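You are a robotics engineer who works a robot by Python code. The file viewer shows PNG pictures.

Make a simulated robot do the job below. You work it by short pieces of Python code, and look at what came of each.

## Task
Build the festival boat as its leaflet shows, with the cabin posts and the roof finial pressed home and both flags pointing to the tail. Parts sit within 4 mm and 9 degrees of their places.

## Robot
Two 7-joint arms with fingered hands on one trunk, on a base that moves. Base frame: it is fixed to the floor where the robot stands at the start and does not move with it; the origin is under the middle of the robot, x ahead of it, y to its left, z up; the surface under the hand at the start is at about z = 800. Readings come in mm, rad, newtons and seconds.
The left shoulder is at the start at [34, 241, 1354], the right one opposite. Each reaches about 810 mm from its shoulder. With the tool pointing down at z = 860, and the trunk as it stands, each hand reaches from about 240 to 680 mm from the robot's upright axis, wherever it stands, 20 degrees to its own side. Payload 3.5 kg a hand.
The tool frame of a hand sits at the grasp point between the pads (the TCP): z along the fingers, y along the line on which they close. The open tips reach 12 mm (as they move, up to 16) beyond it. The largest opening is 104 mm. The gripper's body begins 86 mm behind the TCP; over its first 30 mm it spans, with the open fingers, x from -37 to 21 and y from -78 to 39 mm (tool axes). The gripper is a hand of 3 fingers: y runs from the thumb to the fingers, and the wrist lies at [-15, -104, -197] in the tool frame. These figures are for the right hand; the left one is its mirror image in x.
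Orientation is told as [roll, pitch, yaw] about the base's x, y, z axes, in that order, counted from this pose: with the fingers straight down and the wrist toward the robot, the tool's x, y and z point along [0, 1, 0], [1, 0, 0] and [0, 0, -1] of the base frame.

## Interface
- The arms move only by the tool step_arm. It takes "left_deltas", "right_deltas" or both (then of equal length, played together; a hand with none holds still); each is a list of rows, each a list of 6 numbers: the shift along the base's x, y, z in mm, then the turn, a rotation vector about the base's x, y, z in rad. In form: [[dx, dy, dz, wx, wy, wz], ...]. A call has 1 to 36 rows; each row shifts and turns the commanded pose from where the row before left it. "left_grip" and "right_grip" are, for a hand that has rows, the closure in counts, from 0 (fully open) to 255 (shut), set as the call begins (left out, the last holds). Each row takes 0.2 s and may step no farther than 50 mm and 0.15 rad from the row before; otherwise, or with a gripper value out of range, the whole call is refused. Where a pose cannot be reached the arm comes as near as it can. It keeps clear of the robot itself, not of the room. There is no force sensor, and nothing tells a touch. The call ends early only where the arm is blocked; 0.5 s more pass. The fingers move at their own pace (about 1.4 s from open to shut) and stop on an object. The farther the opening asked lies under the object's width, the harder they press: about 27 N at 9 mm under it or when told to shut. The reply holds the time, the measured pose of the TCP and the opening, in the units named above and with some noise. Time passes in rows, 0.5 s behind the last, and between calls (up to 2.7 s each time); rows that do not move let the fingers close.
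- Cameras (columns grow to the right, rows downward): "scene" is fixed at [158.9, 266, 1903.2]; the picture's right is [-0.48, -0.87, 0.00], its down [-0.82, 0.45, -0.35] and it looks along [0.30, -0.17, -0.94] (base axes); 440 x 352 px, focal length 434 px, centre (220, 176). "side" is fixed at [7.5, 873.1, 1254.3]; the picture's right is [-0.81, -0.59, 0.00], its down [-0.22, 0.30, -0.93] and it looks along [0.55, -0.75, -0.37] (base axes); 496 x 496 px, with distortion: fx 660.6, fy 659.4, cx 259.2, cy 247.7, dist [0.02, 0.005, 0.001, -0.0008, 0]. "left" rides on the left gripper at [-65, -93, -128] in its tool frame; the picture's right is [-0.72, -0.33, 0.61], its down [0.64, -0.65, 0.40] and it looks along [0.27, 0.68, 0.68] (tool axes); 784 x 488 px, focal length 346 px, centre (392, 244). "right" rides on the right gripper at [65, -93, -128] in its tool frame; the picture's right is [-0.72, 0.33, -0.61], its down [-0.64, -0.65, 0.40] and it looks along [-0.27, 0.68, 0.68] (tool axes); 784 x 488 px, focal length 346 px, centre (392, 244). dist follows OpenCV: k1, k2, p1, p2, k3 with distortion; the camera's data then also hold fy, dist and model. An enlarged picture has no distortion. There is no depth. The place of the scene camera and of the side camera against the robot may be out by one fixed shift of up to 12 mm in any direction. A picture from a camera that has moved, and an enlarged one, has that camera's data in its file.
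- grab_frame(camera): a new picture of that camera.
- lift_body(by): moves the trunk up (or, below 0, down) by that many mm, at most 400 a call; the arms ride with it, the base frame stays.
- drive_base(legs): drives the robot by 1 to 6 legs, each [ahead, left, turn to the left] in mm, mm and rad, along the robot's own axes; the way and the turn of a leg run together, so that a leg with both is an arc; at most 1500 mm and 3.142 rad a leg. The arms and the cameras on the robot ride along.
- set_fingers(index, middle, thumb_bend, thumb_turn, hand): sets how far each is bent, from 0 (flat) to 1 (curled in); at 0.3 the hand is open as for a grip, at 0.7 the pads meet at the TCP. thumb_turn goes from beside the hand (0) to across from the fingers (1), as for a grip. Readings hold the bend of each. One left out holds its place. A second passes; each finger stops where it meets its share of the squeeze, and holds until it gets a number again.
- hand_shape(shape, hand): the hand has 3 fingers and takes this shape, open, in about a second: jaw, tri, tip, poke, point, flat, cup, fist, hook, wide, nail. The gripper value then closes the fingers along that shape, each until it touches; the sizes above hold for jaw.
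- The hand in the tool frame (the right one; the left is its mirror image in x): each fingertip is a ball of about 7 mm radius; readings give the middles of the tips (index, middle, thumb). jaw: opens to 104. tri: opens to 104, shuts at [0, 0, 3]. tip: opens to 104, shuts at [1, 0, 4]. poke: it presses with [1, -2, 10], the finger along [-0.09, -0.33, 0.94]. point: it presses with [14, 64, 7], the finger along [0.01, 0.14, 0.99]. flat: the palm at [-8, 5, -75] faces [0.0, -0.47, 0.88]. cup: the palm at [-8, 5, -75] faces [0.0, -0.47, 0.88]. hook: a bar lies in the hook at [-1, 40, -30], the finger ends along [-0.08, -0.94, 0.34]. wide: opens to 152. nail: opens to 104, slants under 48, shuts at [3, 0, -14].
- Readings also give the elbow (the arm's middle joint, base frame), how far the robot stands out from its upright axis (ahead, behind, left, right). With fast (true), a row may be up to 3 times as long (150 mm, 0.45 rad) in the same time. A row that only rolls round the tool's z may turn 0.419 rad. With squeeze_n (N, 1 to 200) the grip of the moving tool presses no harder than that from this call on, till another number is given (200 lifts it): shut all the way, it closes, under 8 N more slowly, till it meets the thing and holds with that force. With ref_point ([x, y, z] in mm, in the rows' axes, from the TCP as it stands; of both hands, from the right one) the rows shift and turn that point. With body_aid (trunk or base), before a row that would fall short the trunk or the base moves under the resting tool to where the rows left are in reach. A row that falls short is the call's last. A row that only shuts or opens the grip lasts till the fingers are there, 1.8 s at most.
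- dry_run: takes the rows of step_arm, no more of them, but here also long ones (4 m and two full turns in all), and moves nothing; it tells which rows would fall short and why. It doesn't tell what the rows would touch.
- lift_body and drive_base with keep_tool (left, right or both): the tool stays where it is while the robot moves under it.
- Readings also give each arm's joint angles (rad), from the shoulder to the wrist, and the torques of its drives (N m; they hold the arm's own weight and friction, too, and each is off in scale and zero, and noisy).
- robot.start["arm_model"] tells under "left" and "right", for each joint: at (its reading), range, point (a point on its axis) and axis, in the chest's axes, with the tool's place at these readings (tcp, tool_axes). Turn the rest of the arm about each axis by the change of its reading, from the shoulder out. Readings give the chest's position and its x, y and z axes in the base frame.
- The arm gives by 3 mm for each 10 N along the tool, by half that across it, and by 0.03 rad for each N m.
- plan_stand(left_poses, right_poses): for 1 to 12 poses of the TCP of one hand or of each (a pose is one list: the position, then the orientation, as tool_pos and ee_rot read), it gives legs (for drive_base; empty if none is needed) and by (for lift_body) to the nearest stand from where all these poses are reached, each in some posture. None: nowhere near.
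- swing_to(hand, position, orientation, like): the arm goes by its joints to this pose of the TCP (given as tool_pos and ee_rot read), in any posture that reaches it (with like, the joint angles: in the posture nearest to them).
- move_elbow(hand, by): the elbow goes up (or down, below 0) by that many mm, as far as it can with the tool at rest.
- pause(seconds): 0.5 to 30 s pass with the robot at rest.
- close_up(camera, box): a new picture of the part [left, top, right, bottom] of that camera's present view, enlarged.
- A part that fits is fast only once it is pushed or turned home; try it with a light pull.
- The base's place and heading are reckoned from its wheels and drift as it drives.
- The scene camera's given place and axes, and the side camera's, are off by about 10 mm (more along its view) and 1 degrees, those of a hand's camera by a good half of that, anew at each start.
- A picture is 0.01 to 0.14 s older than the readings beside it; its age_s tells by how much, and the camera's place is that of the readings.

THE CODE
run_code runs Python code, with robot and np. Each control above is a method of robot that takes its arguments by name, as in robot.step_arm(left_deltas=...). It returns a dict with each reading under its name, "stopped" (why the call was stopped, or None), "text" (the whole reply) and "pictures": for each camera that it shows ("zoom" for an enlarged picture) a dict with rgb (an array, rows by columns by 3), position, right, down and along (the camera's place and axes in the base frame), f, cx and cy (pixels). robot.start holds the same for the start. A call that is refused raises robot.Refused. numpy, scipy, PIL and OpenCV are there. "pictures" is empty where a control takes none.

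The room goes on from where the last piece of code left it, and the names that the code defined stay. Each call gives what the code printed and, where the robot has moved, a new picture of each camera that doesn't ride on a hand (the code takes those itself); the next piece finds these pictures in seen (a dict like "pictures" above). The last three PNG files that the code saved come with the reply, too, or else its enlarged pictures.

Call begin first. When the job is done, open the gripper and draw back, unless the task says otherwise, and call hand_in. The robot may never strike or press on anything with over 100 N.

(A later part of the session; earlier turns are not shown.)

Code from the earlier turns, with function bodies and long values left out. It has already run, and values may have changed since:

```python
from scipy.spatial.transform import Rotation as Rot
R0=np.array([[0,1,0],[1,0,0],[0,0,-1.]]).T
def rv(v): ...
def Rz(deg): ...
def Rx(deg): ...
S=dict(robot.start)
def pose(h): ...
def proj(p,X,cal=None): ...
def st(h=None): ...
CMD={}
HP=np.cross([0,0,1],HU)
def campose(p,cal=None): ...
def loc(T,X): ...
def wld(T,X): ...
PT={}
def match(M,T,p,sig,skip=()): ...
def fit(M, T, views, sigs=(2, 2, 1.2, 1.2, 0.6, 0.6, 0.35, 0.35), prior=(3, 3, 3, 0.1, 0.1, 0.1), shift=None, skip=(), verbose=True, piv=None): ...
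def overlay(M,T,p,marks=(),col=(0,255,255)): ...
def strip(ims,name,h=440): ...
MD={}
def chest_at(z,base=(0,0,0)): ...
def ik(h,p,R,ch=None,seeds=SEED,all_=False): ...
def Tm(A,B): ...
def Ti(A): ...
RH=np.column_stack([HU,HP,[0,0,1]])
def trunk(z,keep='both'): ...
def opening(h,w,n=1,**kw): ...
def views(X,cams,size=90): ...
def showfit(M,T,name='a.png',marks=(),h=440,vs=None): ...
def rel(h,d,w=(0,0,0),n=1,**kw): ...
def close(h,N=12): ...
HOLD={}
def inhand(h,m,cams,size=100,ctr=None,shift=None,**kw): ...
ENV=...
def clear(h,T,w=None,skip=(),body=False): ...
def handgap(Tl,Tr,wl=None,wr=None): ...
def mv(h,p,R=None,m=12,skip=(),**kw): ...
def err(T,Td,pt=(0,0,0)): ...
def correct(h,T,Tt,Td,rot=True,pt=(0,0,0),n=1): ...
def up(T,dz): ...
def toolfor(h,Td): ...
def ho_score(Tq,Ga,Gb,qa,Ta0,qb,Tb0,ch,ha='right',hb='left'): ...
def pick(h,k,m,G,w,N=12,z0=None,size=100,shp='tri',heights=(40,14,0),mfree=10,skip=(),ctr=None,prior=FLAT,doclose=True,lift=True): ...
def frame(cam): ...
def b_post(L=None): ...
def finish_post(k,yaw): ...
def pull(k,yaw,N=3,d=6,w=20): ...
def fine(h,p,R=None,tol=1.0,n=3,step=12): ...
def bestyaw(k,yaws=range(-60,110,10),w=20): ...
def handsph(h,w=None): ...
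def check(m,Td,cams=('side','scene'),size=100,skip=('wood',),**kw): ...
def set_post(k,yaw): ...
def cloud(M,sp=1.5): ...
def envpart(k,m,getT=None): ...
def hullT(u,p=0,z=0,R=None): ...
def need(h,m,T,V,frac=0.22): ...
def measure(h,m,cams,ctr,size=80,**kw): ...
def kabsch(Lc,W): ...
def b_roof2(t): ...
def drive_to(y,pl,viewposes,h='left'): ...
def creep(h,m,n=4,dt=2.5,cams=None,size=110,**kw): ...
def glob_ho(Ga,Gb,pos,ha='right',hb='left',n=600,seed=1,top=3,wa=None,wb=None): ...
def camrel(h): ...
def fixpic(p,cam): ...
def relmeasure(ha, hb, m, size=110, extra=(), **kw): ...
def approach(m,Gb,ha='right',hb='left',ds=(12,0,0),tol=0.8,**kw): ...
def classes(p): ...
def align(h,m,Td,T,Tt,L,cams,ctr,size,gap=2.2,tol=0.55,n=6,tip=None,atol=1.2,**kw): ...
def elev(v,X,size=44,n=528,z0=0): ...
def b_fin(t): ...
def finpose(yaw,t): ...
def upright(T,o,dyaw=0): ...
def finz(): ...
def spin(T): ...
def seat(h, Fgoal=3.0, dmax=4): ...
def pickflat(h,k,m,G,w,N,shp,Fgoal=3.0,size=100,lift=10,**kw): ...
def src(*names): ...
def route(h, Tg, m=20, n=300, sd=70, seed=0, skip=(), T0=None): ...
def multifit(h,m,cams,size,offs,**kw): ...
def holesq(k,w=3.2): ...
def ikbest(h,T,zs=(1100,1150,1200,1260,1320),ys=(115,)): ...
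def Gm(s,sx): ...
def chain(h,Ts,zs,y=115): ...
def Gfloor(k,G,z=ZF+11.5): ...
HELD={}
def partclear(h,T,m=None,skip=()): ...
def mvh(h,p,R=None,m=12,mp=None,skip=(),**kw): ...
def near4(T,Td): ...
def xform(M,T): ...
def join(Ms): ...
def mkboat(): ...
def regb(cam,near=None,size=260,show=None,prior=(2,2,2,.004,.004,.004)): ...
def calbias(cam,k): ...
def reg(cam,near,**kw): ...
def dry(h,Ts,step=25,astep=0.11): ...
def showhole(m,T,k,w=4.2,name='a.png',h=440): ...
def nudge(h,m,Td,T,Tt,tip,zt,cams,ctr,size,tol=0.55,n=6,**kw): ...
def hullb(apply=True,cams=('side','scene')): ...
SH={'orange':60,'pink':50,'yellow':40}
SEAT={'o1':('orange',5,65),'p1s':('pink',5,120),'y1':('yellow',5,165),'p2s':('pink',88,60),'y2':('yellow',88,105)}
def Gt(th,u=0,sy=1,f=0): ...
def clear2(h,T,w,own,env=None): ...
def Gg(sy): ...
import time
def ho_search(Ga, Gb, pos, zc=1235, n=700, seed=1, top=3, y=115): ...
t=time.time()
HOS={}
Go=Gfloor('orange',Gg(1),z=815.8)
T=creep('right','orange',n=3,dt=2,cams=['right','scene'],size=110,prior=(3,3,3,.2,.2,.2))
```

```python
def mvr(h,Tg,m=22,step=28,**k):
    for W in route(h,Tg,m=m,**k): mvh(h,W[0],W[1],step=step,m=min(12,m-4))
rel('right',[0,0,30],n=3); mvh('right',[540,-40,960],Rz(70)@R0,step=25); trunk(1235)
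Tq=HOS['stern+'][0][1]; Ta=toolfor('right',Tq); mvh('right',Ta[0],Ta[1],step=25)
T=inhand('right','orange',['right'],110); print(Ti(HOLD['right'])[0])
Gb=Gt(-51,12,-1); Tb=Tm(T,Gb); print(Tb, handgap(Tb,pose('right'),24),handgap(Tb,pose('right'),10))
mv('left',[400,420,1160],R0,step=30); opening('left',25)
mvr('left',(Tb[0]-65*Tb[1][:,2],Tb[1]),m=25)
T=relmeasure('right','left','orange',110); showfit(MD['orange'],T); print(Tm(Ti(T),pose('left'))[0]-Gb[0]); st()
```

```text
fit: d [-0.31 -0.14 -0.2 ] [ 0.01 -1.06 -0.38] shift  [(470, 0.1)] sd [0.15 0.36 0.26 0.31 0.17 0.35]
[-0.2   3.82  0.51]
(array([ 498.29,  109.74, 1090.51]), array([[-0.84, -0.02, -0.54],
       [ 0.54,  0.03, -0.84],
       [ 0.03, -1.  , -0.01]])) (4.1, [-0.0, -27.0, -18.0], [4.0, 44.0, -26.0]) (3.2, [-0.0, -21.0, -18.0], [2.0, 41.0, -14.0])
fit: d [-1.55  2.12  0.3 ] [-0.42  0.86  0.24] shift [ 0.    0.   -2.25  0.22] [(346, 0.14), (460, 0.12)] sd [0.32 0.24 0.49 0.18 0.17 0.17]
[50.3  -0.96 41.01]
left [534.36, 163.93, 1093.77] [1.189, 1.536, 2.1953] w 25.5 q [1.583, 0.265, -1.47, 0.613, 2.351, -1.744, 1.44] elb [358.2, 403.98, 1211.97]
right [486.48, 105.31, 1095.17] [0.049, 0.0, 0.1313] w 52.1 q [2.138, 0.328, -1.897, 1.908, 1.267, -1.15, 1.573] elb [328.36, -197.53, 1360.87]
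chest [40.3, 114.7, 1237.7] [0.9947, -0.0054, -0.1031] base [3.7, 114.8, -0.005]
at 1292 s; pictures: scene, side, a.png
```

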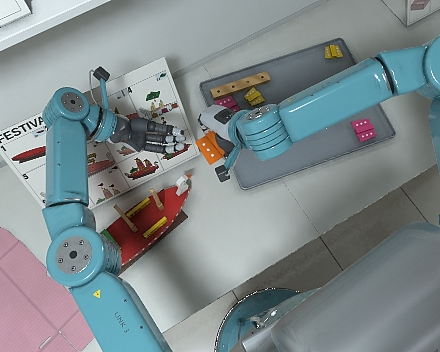

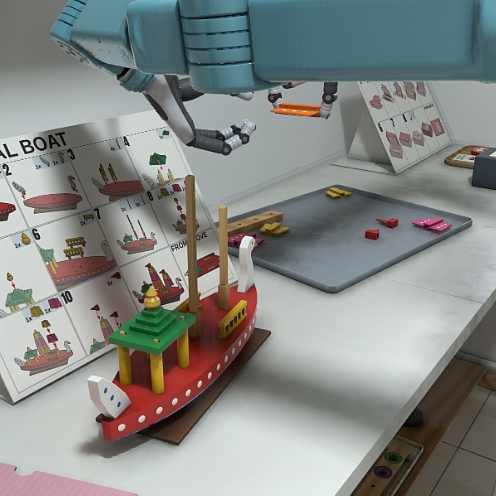

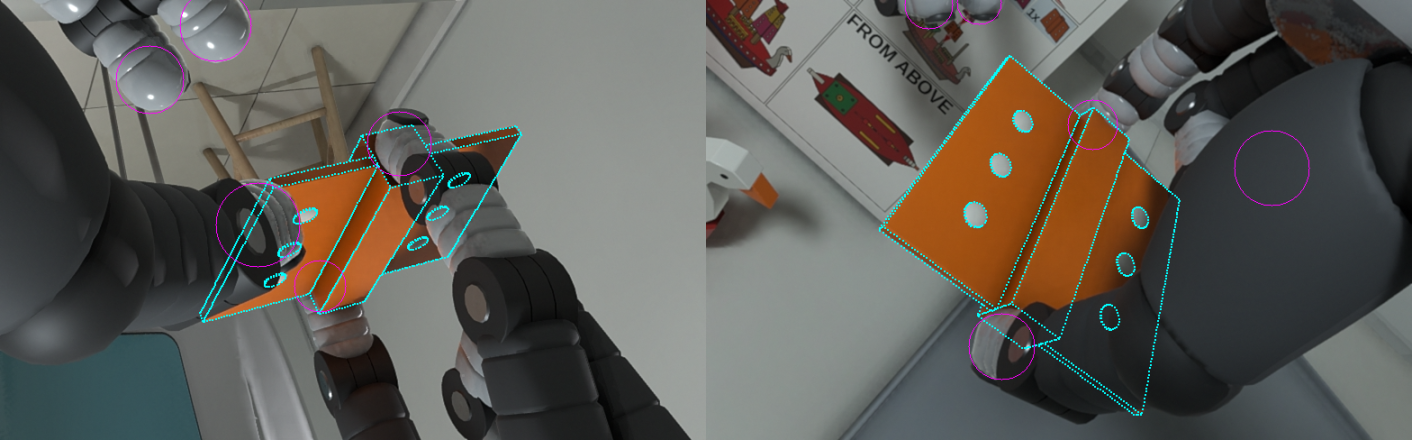

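```python
T,ok=approach('orange',Gb,ds=(35,14,0,0),size=100,tol=0.6); print(ok); showfit(MD['orange'],T); print(handgap(pose('left'),pose('right')))
```

```text
taker off by [50.29 -0.94 40.98]
 taker off by [27.29 -0.6  20.23]
 taker off by [11.61  0.92 10.07]
 taker off by [-1.64 -1.58  0.62]
 taker off by [0.35 1.14 0.9 ]
 taker off by [-0.66 -0.29 -1.16]
False
(3.4, [-0.0, -20.0, 3.0], [-12.0, 9.0, -33.0])
at 1297 s; pictures: scene, side, a.png
```

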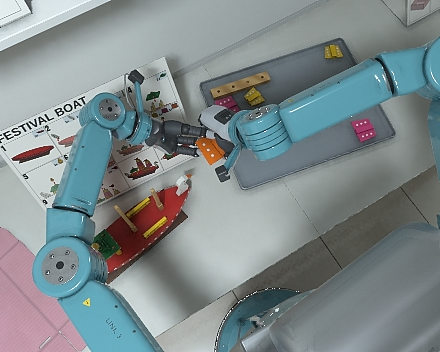

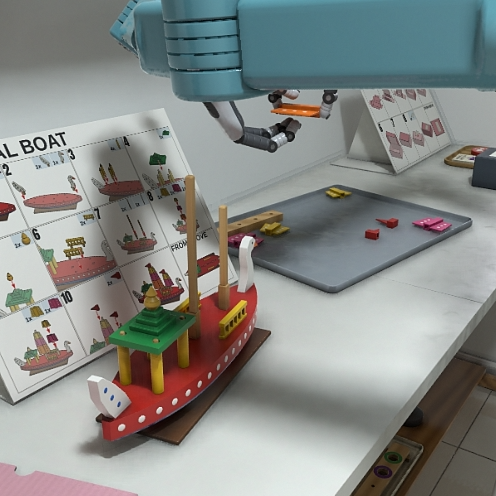

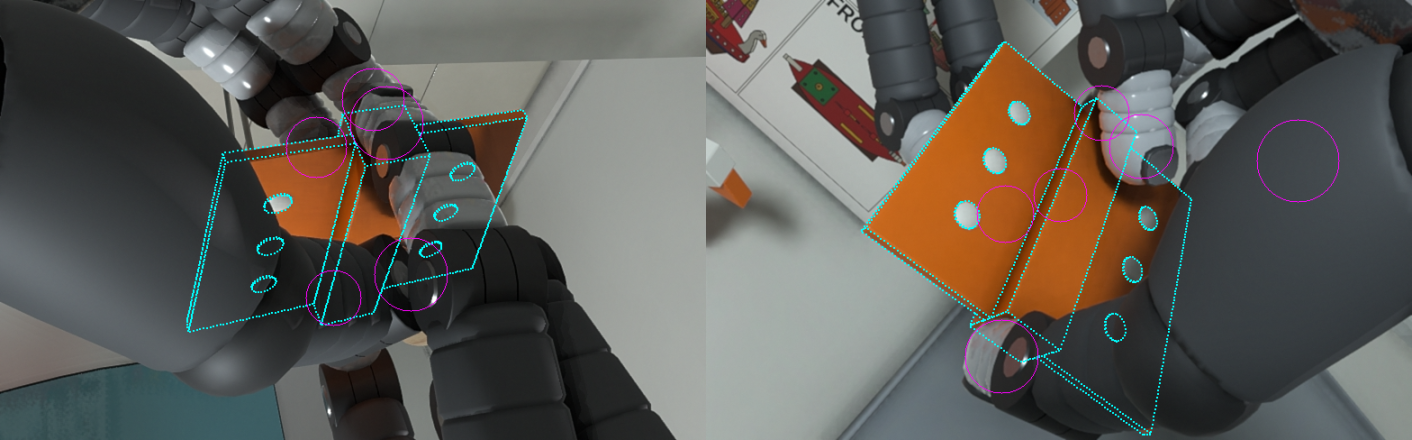

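```python
def take2(m,T,wopen,N=8,size=110):
    close('left',N); HOLD['left']=Tm(Ti(pose('left')),T)
    if S['left_gripper_width']<3: raise RuntimeError('left width')
    opening('right',wopen,2); HELD.pop('right',None); HELD['left']=m
    z=pose('right')[1][:,2]; rel('right',-14*z,n=3); rel('right',-30*z,n=3)
    T=inhand('left',m,['left','right','side'],size,prior=(3,3,3,.15,.15,.15)); showfit(MD[m],T,h=380); print(Ti(HOLD['left']),S['left_gripper_width'],S['left_fingertips']); return T
print([handgap(pose('left'),(pose('right')[0]-d*pose('right')[1][:,2],pose('right')[1]),10,66)[0] for d in(0,10,20,30,44)])
T=take2('orange',T,66)
```

```text
[6.6, 7.2, 4.2, 5.5, 13.3]
left closed 9.4 [[-8.0, 13.4, 4.4], [9.3, 12.3, 4.1], [0.4, -11.9, 3.0]]
fit: d [-0.79  0.34 -0.79] [ 0.    0.7  -0.83] shift [ 0.   -0.   -1.1  -0.06 -0.62  0.67] [(318, 0.09), (491, 0.13), (482, 0.12)] sd [0.19 0.2  0.29 0.11 0.12 0.12]
(array([ 3.33,  0.24, 15.56]), array([[ 0.64,  0.02, -0.77],
       [-0.  , -1.  , -0.02],
       [-0.77,  0.02, -0.64]])) 9.3 [[-8.9, 12.3, 4.0], [9.3, 12.3, 4.1], [0.4, -11.9, 3.0]]
at 1302 s; pictures: scene, side, a.png
```

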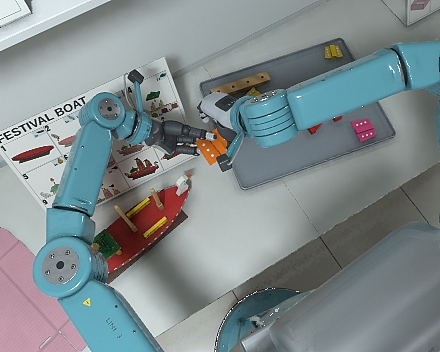

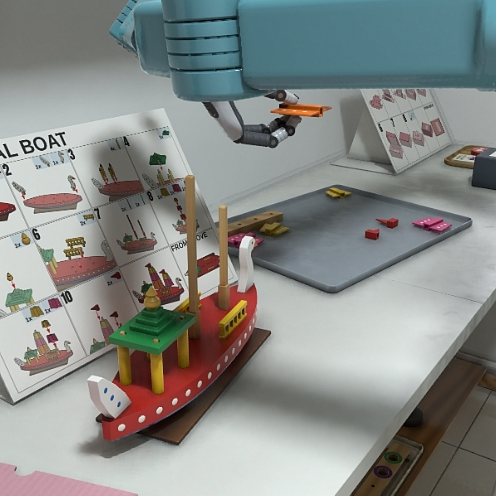

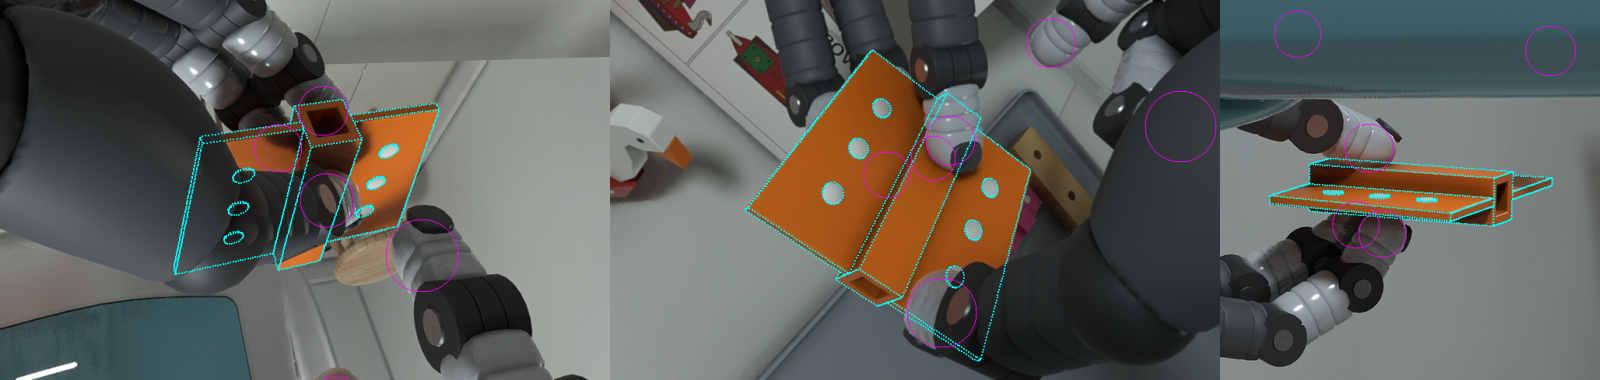

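```python
def inview(h,T,X):
    v=frame(h); P=pose(h); Xl=wld(P,loc(T,X)); return proj(v,Xl).round()
def sailT(key,T=None):
    m,u,z=SEAT[key]; Td=hullT(u,0,z)
    return min([Td,spin(Td)],key=lambda D:np.linalg.norm(toolfor('left',D)[1][:,1]-HP))
OBS=(np.array([430,150,1020.]),Rz(70)@Rx(15)@R0)
print([inview('right',OBS,hullT(u,0,z)[0]) for u,z in((5,202),(5,60),(88,142),(88,50))],clear('right',OBS))
Td=sailT('o1'); Tl=toolfor('left',up(Td,167.5+45)); print(Tl, clear2('left',toolfor('left',Td),24,'mastL1'))
mvh('right',CMD['right'][0]+[-10,-90,10],step=25)
mvr('left',Tl,m=25)
trunk(1290)
mvr('right',OBS,m=25); st()
```

```text
[array([463., 102.]), array([393., 211.]), array([454., 226.]), array([405., 281.])] (79.0, 'mastS2', (2, 48, -14))
(array([ 476.16,  343.86, 1142.86]), array([[-0.15,  0.97,  0.2 ],
       [ 0.62,  0.25, -0.74],
       [-0.77,  0.02, -0.64]])) (8.7, 'finial')
left [475.61, 344.71, 1143.07] [-0.876, -0.014, 0.2483] w 9.4 q [1.566, 1.443, -1.611, 2.225, 1.03, -0.504, 1.635] elb [112.53, 648.01, 1279.97]
right [430.67, 148.9, 1018.77] [0.269, 0.004, 1.2253] w 64.9 q [1.597, 0.384, -1.782, 1.592, 1.868, -0.716, -0.11] elb [336.07, -212.93, 1269.67]
chest [27.7, 115.5, 1290.5] [0.9975, -0.0055, -0.07] base [3.7, 114.8, -0.005]
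at 1312 s; pictures: scene, side
```

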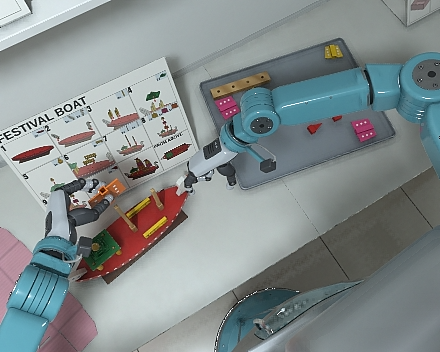

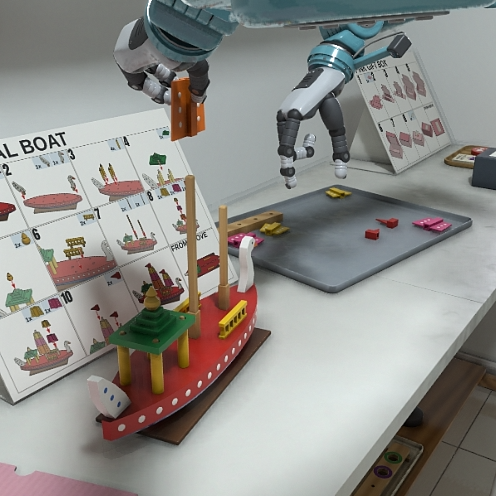

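```python
MAST={5:('mastL',202.3),88:('mastS',142.5)}; TM={5:hullT(5,0),88:hullT(88,0)}
def bake(v):
    v=dict(v)
    if 'dv' in v and np.any(v['dv']):
        o1,C1=campose(v); v.pop('dv'); o0,C0=campose(v); Rm,t=v.get('D',(np.eye(3),np.zeros(3))); v['D']=(Rm,t+o1-o0)
    return v
def smeas(m,u,cams,size=100,ctr=None,h='left',verbose=False,fitmast=True):
    mm,top=MAST[u]; T0=Tm(pose(h),HOLD[h]); c=wld(TM[u],[0,0,top]) if ctr is None else ctr
    V=[v for v in views(c,cams,size) if v is not None]; hand=[v['cam'] in('left','right') for v in V]
    Tq=fit(MD[mm],TM[u],V,prior=(0.02,0.02,0.02,.012,.012,.002),shift=[2.0 if k else 0.1 for k in hand],verbose=verbose,piv=np.zeros(3),sigs=(3,2,2,1.2,1.2,.6,.6,.35,.35))
    V=[bake(v) for v in fit.views]; smeas.nm=[len(match(MD[mm],Tq,v,0.35)[0]) for v in V]; smeas.mast=Tq
    Dh=next((v['D'] for v in V if v['cam']==h and 'D' in v),(np.eye(3),np.zeros(3))); Tt=Tm((Dh[1],Dh[0]),pose(h))
    T=fit(MD[m],Tm(Tt,HOLD[h]),V,shift=[0.1]*len(V),verbose=verbose); smeas.ns=[len(match(MD[m],T,v,0.35)[0]) for v in fit.views]
    need(h,m,T,fit.views); HOLD[h]=Tm(Ti(Tt),T); return T,Tt
def sshow(m,u,T,h=400,name='a.png'):
    ims=[]
    for v in fit.views:
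        a=overlay(MD[MAST[u][0]],smeas.mast,v,col=(255,255,0)); ims.append(overlay(MD[m],T,{**v,'rgb':a}))
    strip(ims,name,h)
rel('left',[0,0,-30],n=4)
cams=['left','right','side','scene']
T,Tt=smeas('orange',5,cams,110,ctr=hullT(5,0,215)[0],verbose=True); print(smeas.nm,smeas.ns,[v.get('D',(0,0))[1] for v in fit.views]); err(smeas.mast,hullT(5,0),[0,0,202]); err(T,Td,[0,0,-30]); sshow('orange',5,T,h=380)
```

```text
fit: d [-0. -0.  0.] [ 0.04  0.05 -0.  ] shift [ 0.09  1.6  -0.31 -0.5  -0.   -0.02  0.02  0.02] [(339, 0.13), (167, 0.06), (125, 0.11), (392, 0.23)] sd [0.02 0.02 0.02 0.04 0.03 0.11]
fit: d [-0.17 -0.27  0.12] [ 0.53 -1.47  1.34] shift [-0.03 -0.07 -0.09  0.07 -0.04 -0.13  0.04  0.05] [(317, 0.12), (380, 0.11), (356, 0.11), (379, 0.1)] sd [0.07 0.07 0.08 0.1  0.09 0.08]
[339, 167, 126, 393] [317, 381, 356, 379] [0, 0, 0, 0]
   part err (bow,port,up) [ 0.16 -0.15  0.  ] deg [ 0.04  0.05 -0.  ]
   part err (bow,port,up) [ -1.51  -1.03 182.63] deg [-0.6   1.52  1.44]
at 1313 s; pictures: scene, side
```

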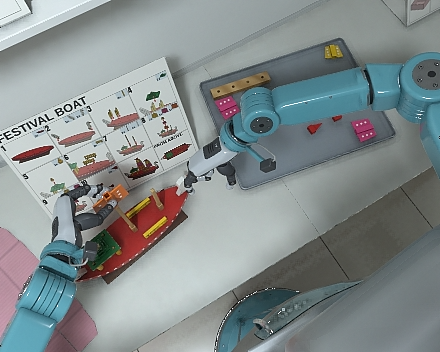

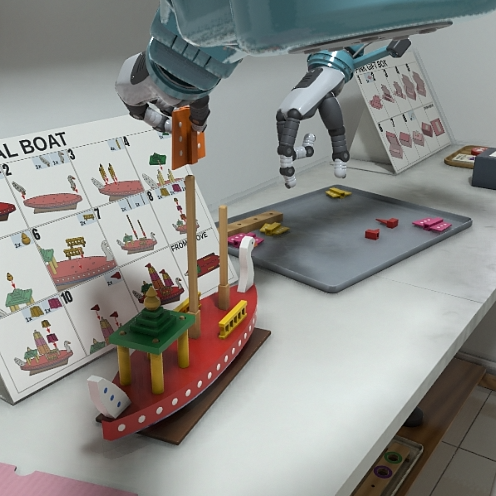

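```python
V=views(hullT(5,0,215)[0],['left'],110); print({k:v for k,v in V[0].items() if k in('cx','cy','position','dv','D')},V[0].keys())
Tq=fit(MD['mastL'],TM[5],V,prior=(0.02,0.02,0.02,.001,.001,.002),shift=[2.0],piv=np.zeros(3)); print({k:v for k,v in fit.views[0].items() if k in('cx','cy','position','dv','D')},fit.views[0].keys())
T,Tt=smeas('orange',5,cams,110,ctr=hullT(5,0,215)[0]); sshow('orange',5,T,h=340)
```

```text
{'position': array([ 369.27,  376.01, 1243.44]), 'cx': 395.7, 'cy': -63.9} dict_keys(['position', 'right', 'down', 'along', 'f', 'cx', 'cy', 'age_s', 'rgb', 'cam'])
fit: d [ 0. -0.  0.] [0.02 0.01 0.  ] shift [0.2  1.78] [(339, 0.14)] sd [0.02 0.02 0.02 0.05 0.05 0.11]
{'position': array([ 369.27,  376.01, 1243.44]), 'cx': np.float64(396.1261601379801), 'cy': np.float64(-60.13256031354934)} dict_keys(['position', 'right', 'down', 'along', 'f', 'cx', 'cy', 'age_s', 'rgb', 'cam', 'sm', 'cls'])
at 1313 s; pictures: a.png
```

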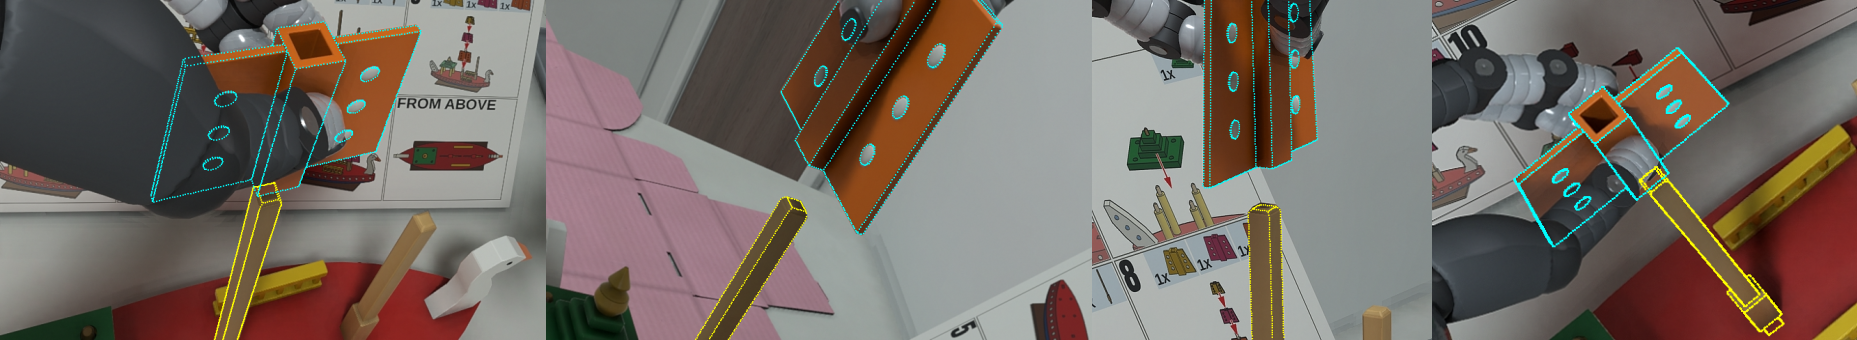

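```python
def serr(T,m,u,Td,quiet=False):
    # error of the lower opening against the mast top (bow, port, up) and of the orientation
    tip=[0,0,-SH[m]/2] if m in SH else [0,0,0]; e=(wld(T,tip)-wld(smeas.mast,[0,0,MAST[u][1]])); a=np.degrees(Rot.from_matrix(T[1]@Td[1].T).as_rotvec()@RH)
    if not quiet: print('   opening vs mast top',(e@RH).round(2),'deg',a.round(2),smeas.nm,smeas.ns)
    return e,a,tip
def salign(m,u,Td,cams,gap=2.6,n=8,tol=0.5,atol=1.0,size=90):
    ctr=hullT(u,0,MAST[u][1]+8)[0]
    for i in range(n):
        T,Tt=smeas(m,u,cams,size,ctr=ctr); e,a,tip=serr(T,m,u,Td); r=np.hypot(*e[:2])
        if r<tol+0.05*i and np.abs(a).max()<atol+0.05*i and e[2]<gap+1.3: return T,Tt,True
        if i==n-1: break
        g=gap+(1.5 if e[2]>8 else 0)
        if np.abs(a).max()>0.75*atol:
            top=wld(smeas.mast,[0,0,MAST[u][1]]); correct('left',T,Tt,(top+[0,0,g]-Td[1]@tip,Td[1]),pt=tip,n=max(1,int(abs(e[2]-g)/3)))
        else:
            d=np.r_[-e[:2],g-e[2]]*(0.7 if r<1.6 and abs(e[2]-g)<2 else 0.9); rel('left',d,n=max(1,int(np.linalg.norm(d)/3)))
    return T,Tt,False
T,Tt,ok=salign('orange',5,Td,cams); print(ok); sshow('orange',5,T,h=340)
```

```text
opening vs mast top [-1.7  -0.89 15.29] deg [-0.6   1.54  1.44] [275, 143, 105, 395] [246, 322, 310, 377]
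   opening vs mast top [-0.72 -0.17  3.92] deg [ 0.23  0.25 -0.16] [215, 138, 104, 373] [317, 372, 365, 370]
   opening vs mast top [0.16 0.72 2.93] deg [ 0.37  0.26 -0.16] [208, 132, 109, 374] [315, 380, 371, 374]
   opening vs mast top [0.14 0.59 2.79] deg [ 0.18  0.11 -0.14] [222, 128, 114, 375] [322, 368, 370, 376]
True
at 1316 s; pictures: scene, side, a.png
```

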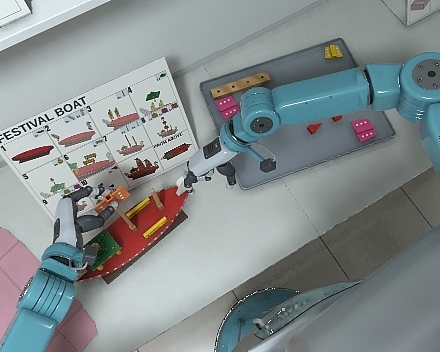

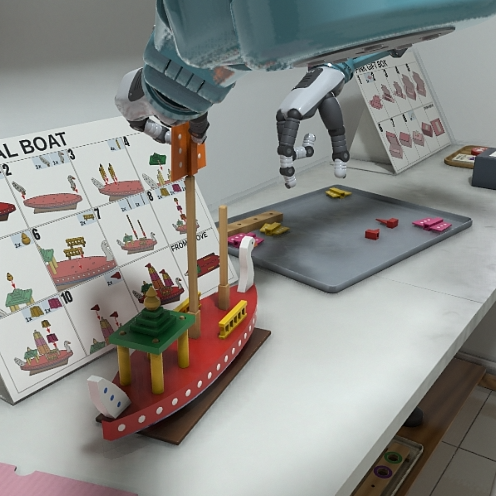

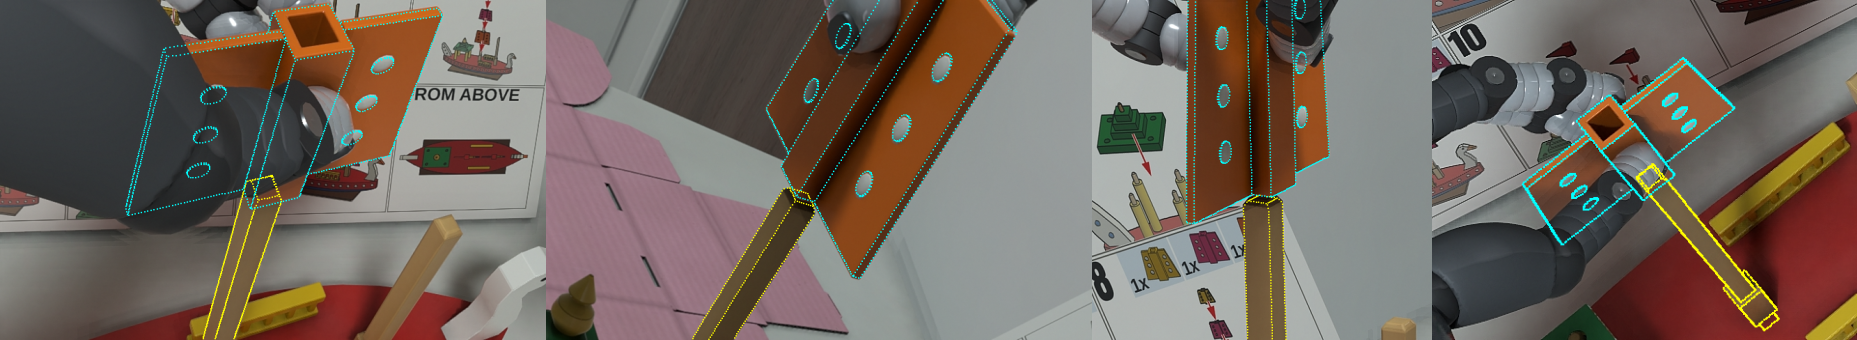

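```python
def fmeas(m,size=110,cams=('side','scene','right'),h='left'):
    T0=Tm(pose(h),HOLD[h]); V=[v for v in views(wld(T0,MD[m]['A'].mean(0)),cams,size) if v is not None]
    T=fit(MD[m],T0,V,shift=[1.0 if v['cam'] in('left','right') else 0.1 for v in V],verbose=False,prior=(2,2,2,.04,.04,.04)); need(h,m,T,fit.views)
    fmeas.slip=loc(Tm(pose(h),HOLD[h]),T[0]); HOLD[h]=Tm(Ti(pose(h)),T); return T
def slide(m,u,Td,T,zs,e0=None):
    # zs: heights of the part above its seat
    for z in zs:
        e=T[0]-Td[0]; lat=-0.7*e[:2] if e0 is None else -0.7*e0[:2]; e0=None
        w=Rot.from_matrix(Td[1]@T[1].T).as_rotvec(); w=0.5*w if np.degrees(np.linalg.norm(w))>0.9 else 0*w
        d=np.r_[lat,z-e[2]]; rel('left',d,w,n=max(3,int(abs(d[2])/(1.7 if abs(d[2])<10 else 3.5))))
        T=fmeas(m); e,a=err(T,Td)
        if e[2]>z+2.2 or np.hypot(*e[:2])>3 or np.abs(a).max()>4: print('   stop'); return T,False
    return T,True
e,a,tip=serr(T,'orange',5,Td); T=fmeas('orange'); err(T,Td); H=202.3-35
T,ok=slide('orange',5,Td,T,[H-4,H-12],e0=e); print(ok); showfit(MD['orange'],T,h=380)
```

```text
opening vs mast top [0.14 0.59 2.79] deg [ 0.18  0.11 -0.14] [222, 128, 114, 375] [322, 368, 370, 376]
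   part err (bow,port,up) [  0.18   0.22 170.21] deg [ 0.39  0.2  -0.18]
   part err (bow,port,up) [  1.29  -0.05 164.19] deg [ 0.82 -1.34 -2.  ]
   part err (bow,port,up) [  0.52   0.01 154.61] deg [ 0.39 -1.   -0.97]
True
at 1318 s; pictures: scene, side, a.png
```

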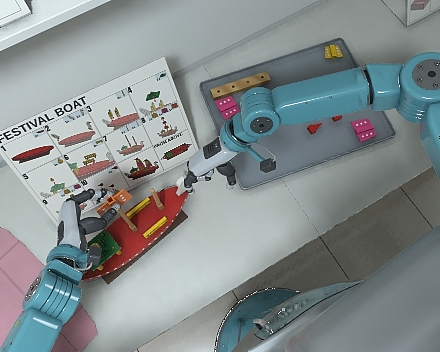

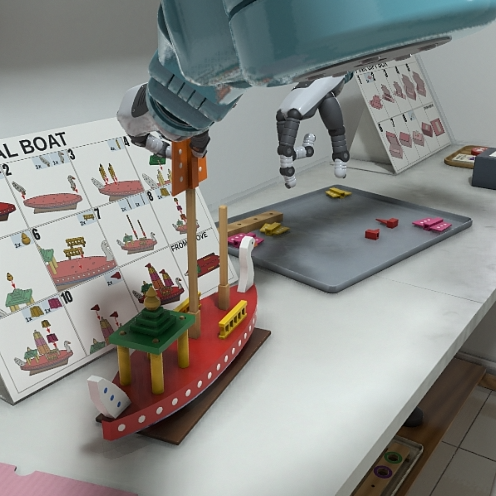

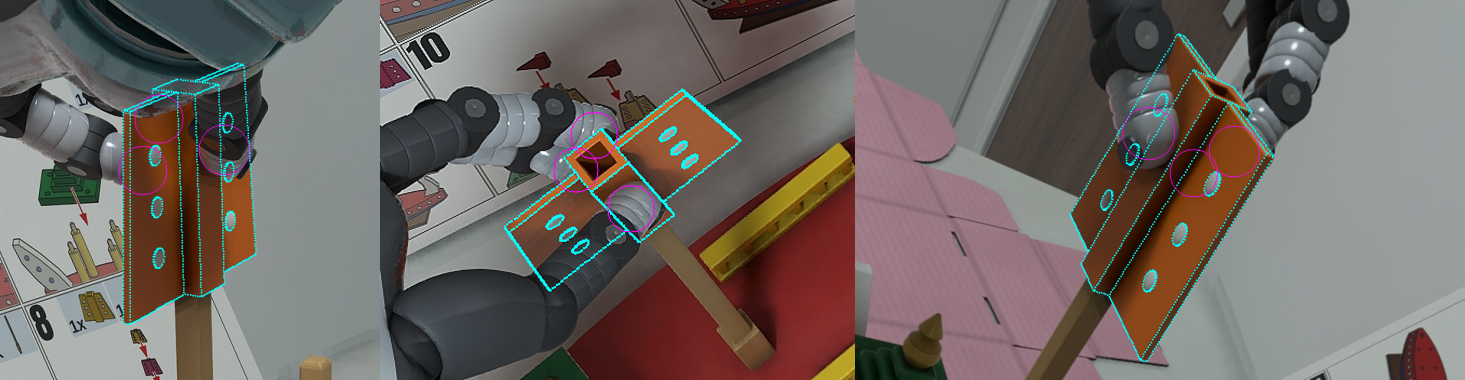

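```python
fmeas.__defaults__=(110,('side','scene','right','left'),'left')
T,ok=slide('orange',5,Td,T,[140,120,100,80,60,42,26]); print(ok,clear2('left',pose('left'),24,'mastL1'),S['left_joint angles'],S['chest position']); showfit(MD['orange'],T,h=340)
```

```text
part err (bow,port,up) [ -0.38   0.67 140.39] deg [0.76 1.35 0.63]
   part err (bow,port,up) [ -1.08   0.36 119.37] deg [0.42 0.5  0.26]
   part err (bow,port,up) [-0.23 -0.71 99.28] deg [0.28 0.59 0.34]
   part err (bow,port,up) [ 0.45 -0.66 79.76] deg [ 0.01 -0.8   0.22]
   part err (bow,port,up) [ 1.23 -0.16 60.24] deg [-0.14 -0.59  0.32]
   part err (bow,port,up) [-0.21  0.18 41.19] deg [ 0.21 -1.13 -0.25]
   part err (bow,port,up) [-0.27  0.52 27.25] deg [ 0.05 -0.84 -0.39]
True (14.8, 'mastL1') [0.86, 1.244, -1.408, 1.934, -0.019, -0.218, 2.34] [29.1, 115.3, 1286.5]
at 1327 s; pictures: scene, side, a.png
```

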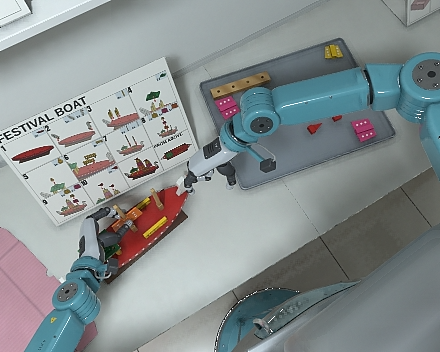

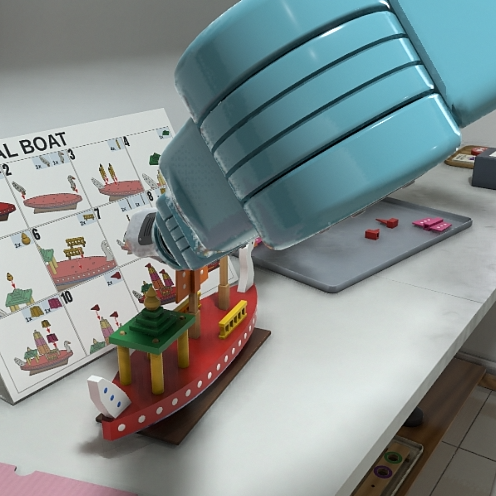

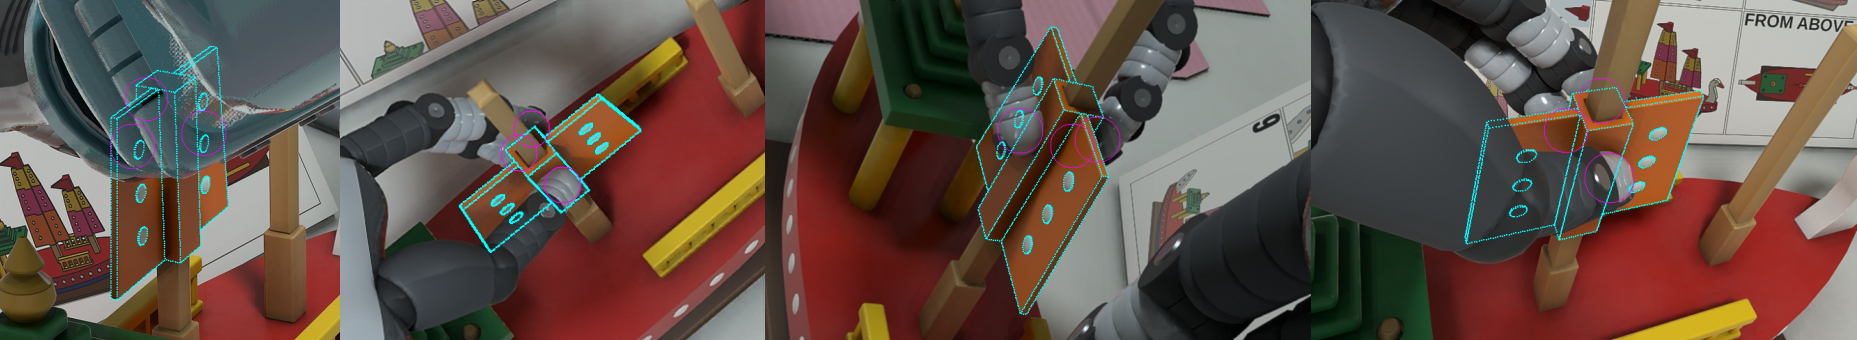

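```python
T,ok=slide('orange',5,Td,T,[14,4]); print(ok,clear2('left',pose('left'),24,'mastL1'),S['left_joint angles'])
v=views(hullT(-60,0,105)[0],['side','right'],130); strip([a['rgb'] for a in v],'a.png',440)
```

```text
part err (bow,port,up) [-1.3   0.06 13.84] deg [ 0.31 -0.8   0.03]
   part err (bow,port,up) [0.19 0.06 5.45] deg [-1.02 -0.48  1.46]
True (13.4, 'finial') [0.74, 1.201, -1.318, 1.885, -0.112, -0.215, 2.377]
at 1330 s; pictures: scene, side, a.png
```

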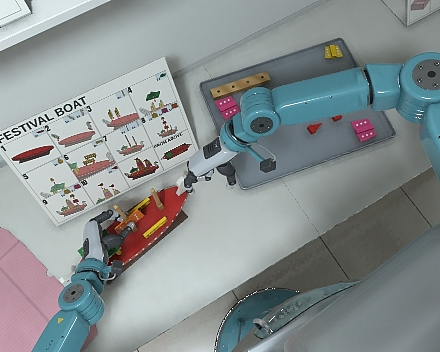

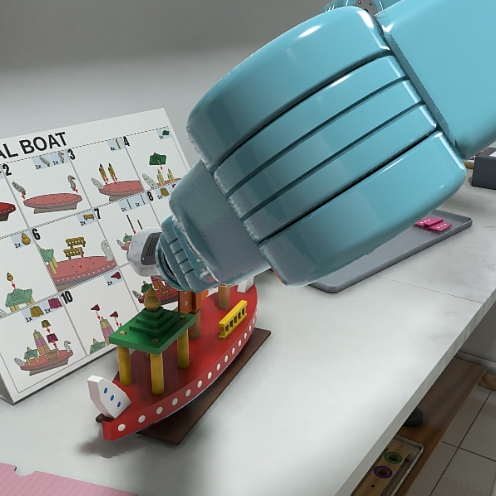

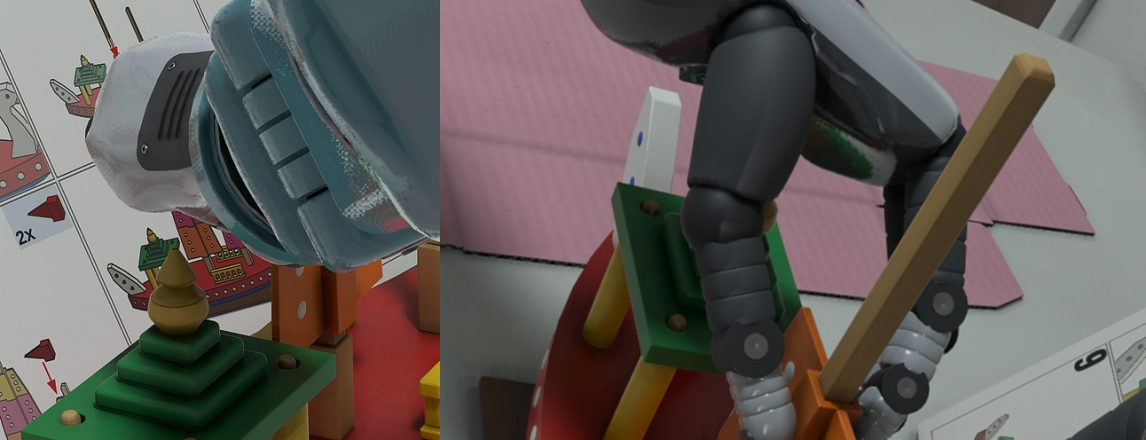

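```python
def release(key,m,Td,w=28):
    opening('left',w,2); HELD.pop('left',None); z=pose('left')[1][:,2]
    rel('left',-25*z+[0,0,3],n=4); envpart(key,m,lambda k=key:hullT(SEAT[k][1],0,SEAT[k][2]))
    mv('left',CMD['left'][0]-45*z+[0,0,40],m=6,step=20)
T,ok=slide('orange',5,Td,T,[2]); release('o1','orange',Td)
mv('left',[400,440,1150],step=25)
hullb(); calbias.X=hullT(20,0,30)[0]
T=check('orange',Td,('side','scene','right'),size=100,skip=()); showfit(MD['orange'],T,h=380)
```

```text
part err (bow,port,up) [ 0.84 -1.11  0.53] deg [-0.08 -0.1   0.82]
   part err (bow,port,up) [ 0.02 -0.13  0.  ] deg [ 0.   -0.   -0.05]
[1482, 1589]
   part err (bow,port,up) [ 0.39 -0.73  0.14] deg [0.02 0.02 0.66]
at 1337 s; pictures: scene, side, a.png
```

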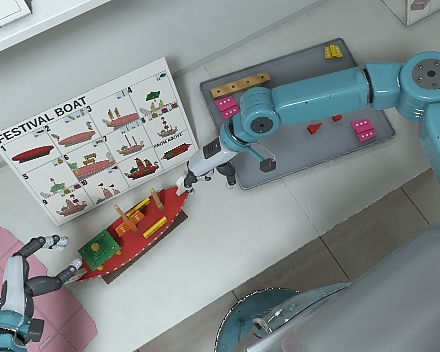

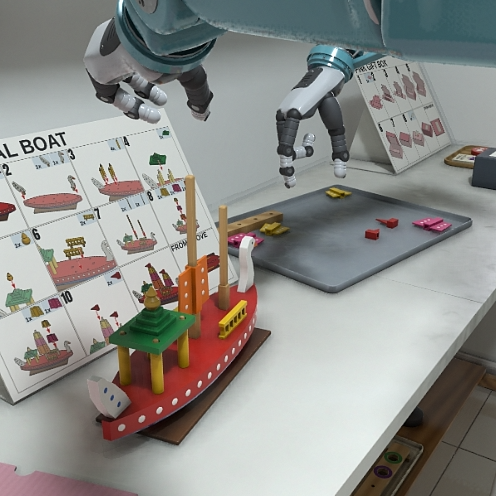

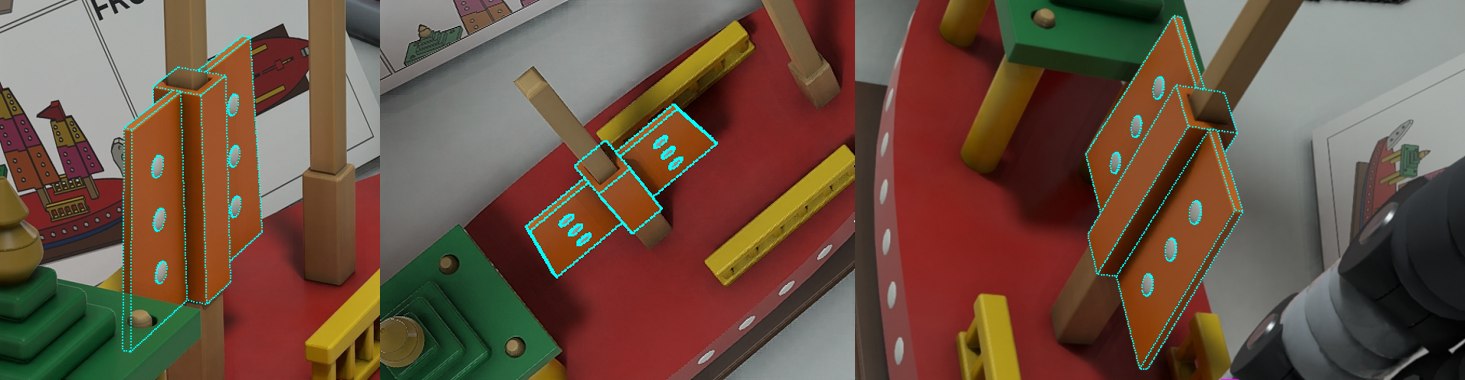

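```python
Gp=Gfloor('pink2',Gg(1),z=816.0); Tp=Tm(PT['pink2'],Gp); print(Tp)
mv('right',[450,-60,1010],Rz(20)@R0,step=32); trunk(1235); opening('right',57)
mv('right',[470,-250,950],Rz(-50)@R0,step=32)
pick('right','pink2','pink',Gp,57,size=110,shp='tip',heights=(35,14,0),doclose=False,mfree=5)
strip(pick.ims[-2:],'a.png',440); st(); print(Ti(HOLD['right']))
```

```text
(array([ 444.78, -334.47,  816.  ]), array([[ 0.99, -0.16,  0.  ],
       [-0.16, -0.99, -0.  ],
       [ 0.  , -0.  , -1.  ]]))
 at 35 part seen off by [-0.21  0.69 -0.04] 0.3 deg; edges 449 / 566 tool [ 0.02  0.97 34.47]
right err [-0.16  2.86 -1.03] [-0.03  0.18  0.23] deg
 at 14 part seen off by [-0.21  1.31  0.07] 0.2 deg; edges 442 / 566 tool [-0.48  0.67 14.67]
 at 0 part seen off by [0.57 0.43 0.06] 0.2 deg; edges 438 / 566 tool [ 0.62  0.37 -0.03]
left [400.89, 441.09, 1148.87] [-0.872, -0.018, 0.2383] w 27.2 q [1.869, 1.901, -1.606, 2.281, 1.833, -0.696, 0.845] elb [-8.47, 649.68, 1217.97]
right [445.4, -334.1, 815.97] [-0.004, -0.001, -1.7387] w 56.0 q [1.442, 0.913, -1.988, 1.527, 1.023, -1.492, 2.566] elb [255.0, -349.45, 1176.97]
chest [39.4, 115.0, 1235.8] [0.9945, -0.0054, -0.1047] base [3.7, 114.8, -0.005]
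(array([0.06, 5.11, 0.05]), array([[ 1.,  0., -0.],
       [-0., -0., -1.],
       [-0.,  1., -0.]]))
at 1353 s; pictures: scene, side, a.png
```

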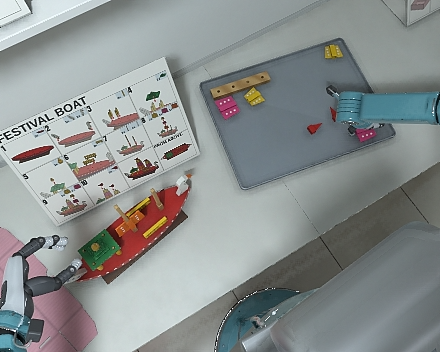

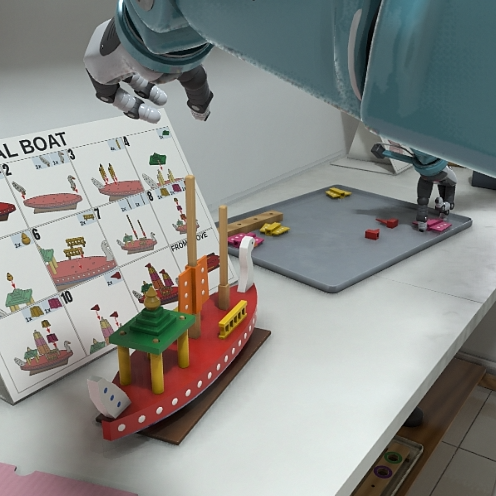

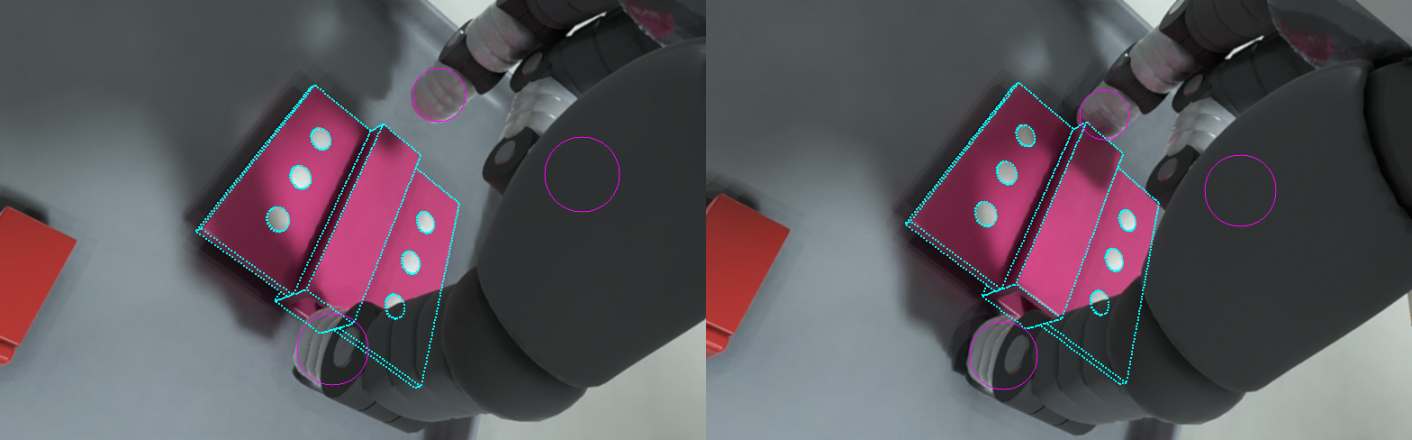

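```python
def grab(k,m,G,N=7,dz=0):
    if dz: 
        T=Tm(pose('right'),HOLD['right']); rel('right',[0,0,dz]); HOLD['right']=Tm(Ti(pose('right')),T)
    close('right',N); rel('right',[0,0,14],n=5); ENV.pop(k,None); HELD['right']=m; need.w[m]=-9; creep.R=G[1]
    T=creep('right',m,n=2,dt=1,cams=['right'],size=110,prior=(3,3,3,.2,.2,.2)); need('right',m,T,fit.views)
    w=S['right_gripper_width']; exp=SH.get(m,25)-7.3
    if abs(w-exp)>3.5: showfit(MD[m],T); raise RuntimeError('width %s'%w)
    rel('right',[0,0,30],n=3)
def toho(m,Tq,Gb,via,wl=25):
    for W in via: mvh('right',W[0],W[1],step=28)
    trunk(1235); Ta=toolfor('right',Tq); mvh('right',Ta[0],Ta[1],step=28)
    T=inhand('right',m,['right'],110); need('right',m,T,fit.views); print(Ti(HOLD['right'])[0])
    Tb=Tm(T,Gb); print('gaps',handgap(Tb,pose('right'),wl)[0],handgap(Tb,pose('right'),10)[0]); opening('left',wl)
    mvr('left',(Tb[0]-60*Tb[1][:,2],Tb[1]),m=25)
grab('pink2','pink',Gp,dz=-0.6)
TqS=(HOS['stern+'][0][1][0]+[-15,0,-10],HOS['stern+'][0][1][1]); Gb=Gt(-55,4,-1)
toho('pink',TqS,Gb,[(np.array([470,-230,970.]),Rz(-45)@R0)])
T,ok=approach('pink',Gb,ds=(35,14,0,0),size=100,tol=0.7); print(ok); showfit(MD['pink'],T); print(handgap(pose('left'),pose('right')))
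```

```text
right closed 42.5 [[-0.1, 28.1, 3.8], [-8.8, -2.7, -53.8], [0.2, -28.4, 2.6]]
1357.4 [-0.57  3.16  0.36] [-1.74 -0.26  1.36] 42.4 px [396.3 243.1]
1358.4 [-0.62  3.    0.46] [-1.81 -0.25  1.36] 42.4 px [392.9 242. ]
fit: d [-0.26 -0.85  0.39] [-0.6   0.32  0.22] shift  [(425, 0.13)] sd [0.21 0.49 0.37 0.42 0.2  0.41]
[-0.35  3.85  0.11]
gaps 6.0 7.0
route 30.7 [ 449.29  315.81 1123.  ]
 taker off by [48.03 -1.73 33.49]
 taker off by [30.34  0.16 21.75]
 taker off by [10.07 -1.88  5.85]
 taker off by [1.57 0.14 2.14]
 taker off by [-0.76  1.27  1.28]
 taker off by [-0.06 -0.03 -1.99]
False
(4.6, [-0.0, -21.0, 3.0], [-12.0, 9.0, -33.0])
at 1375 s; pictures: scene, side, a.png
```

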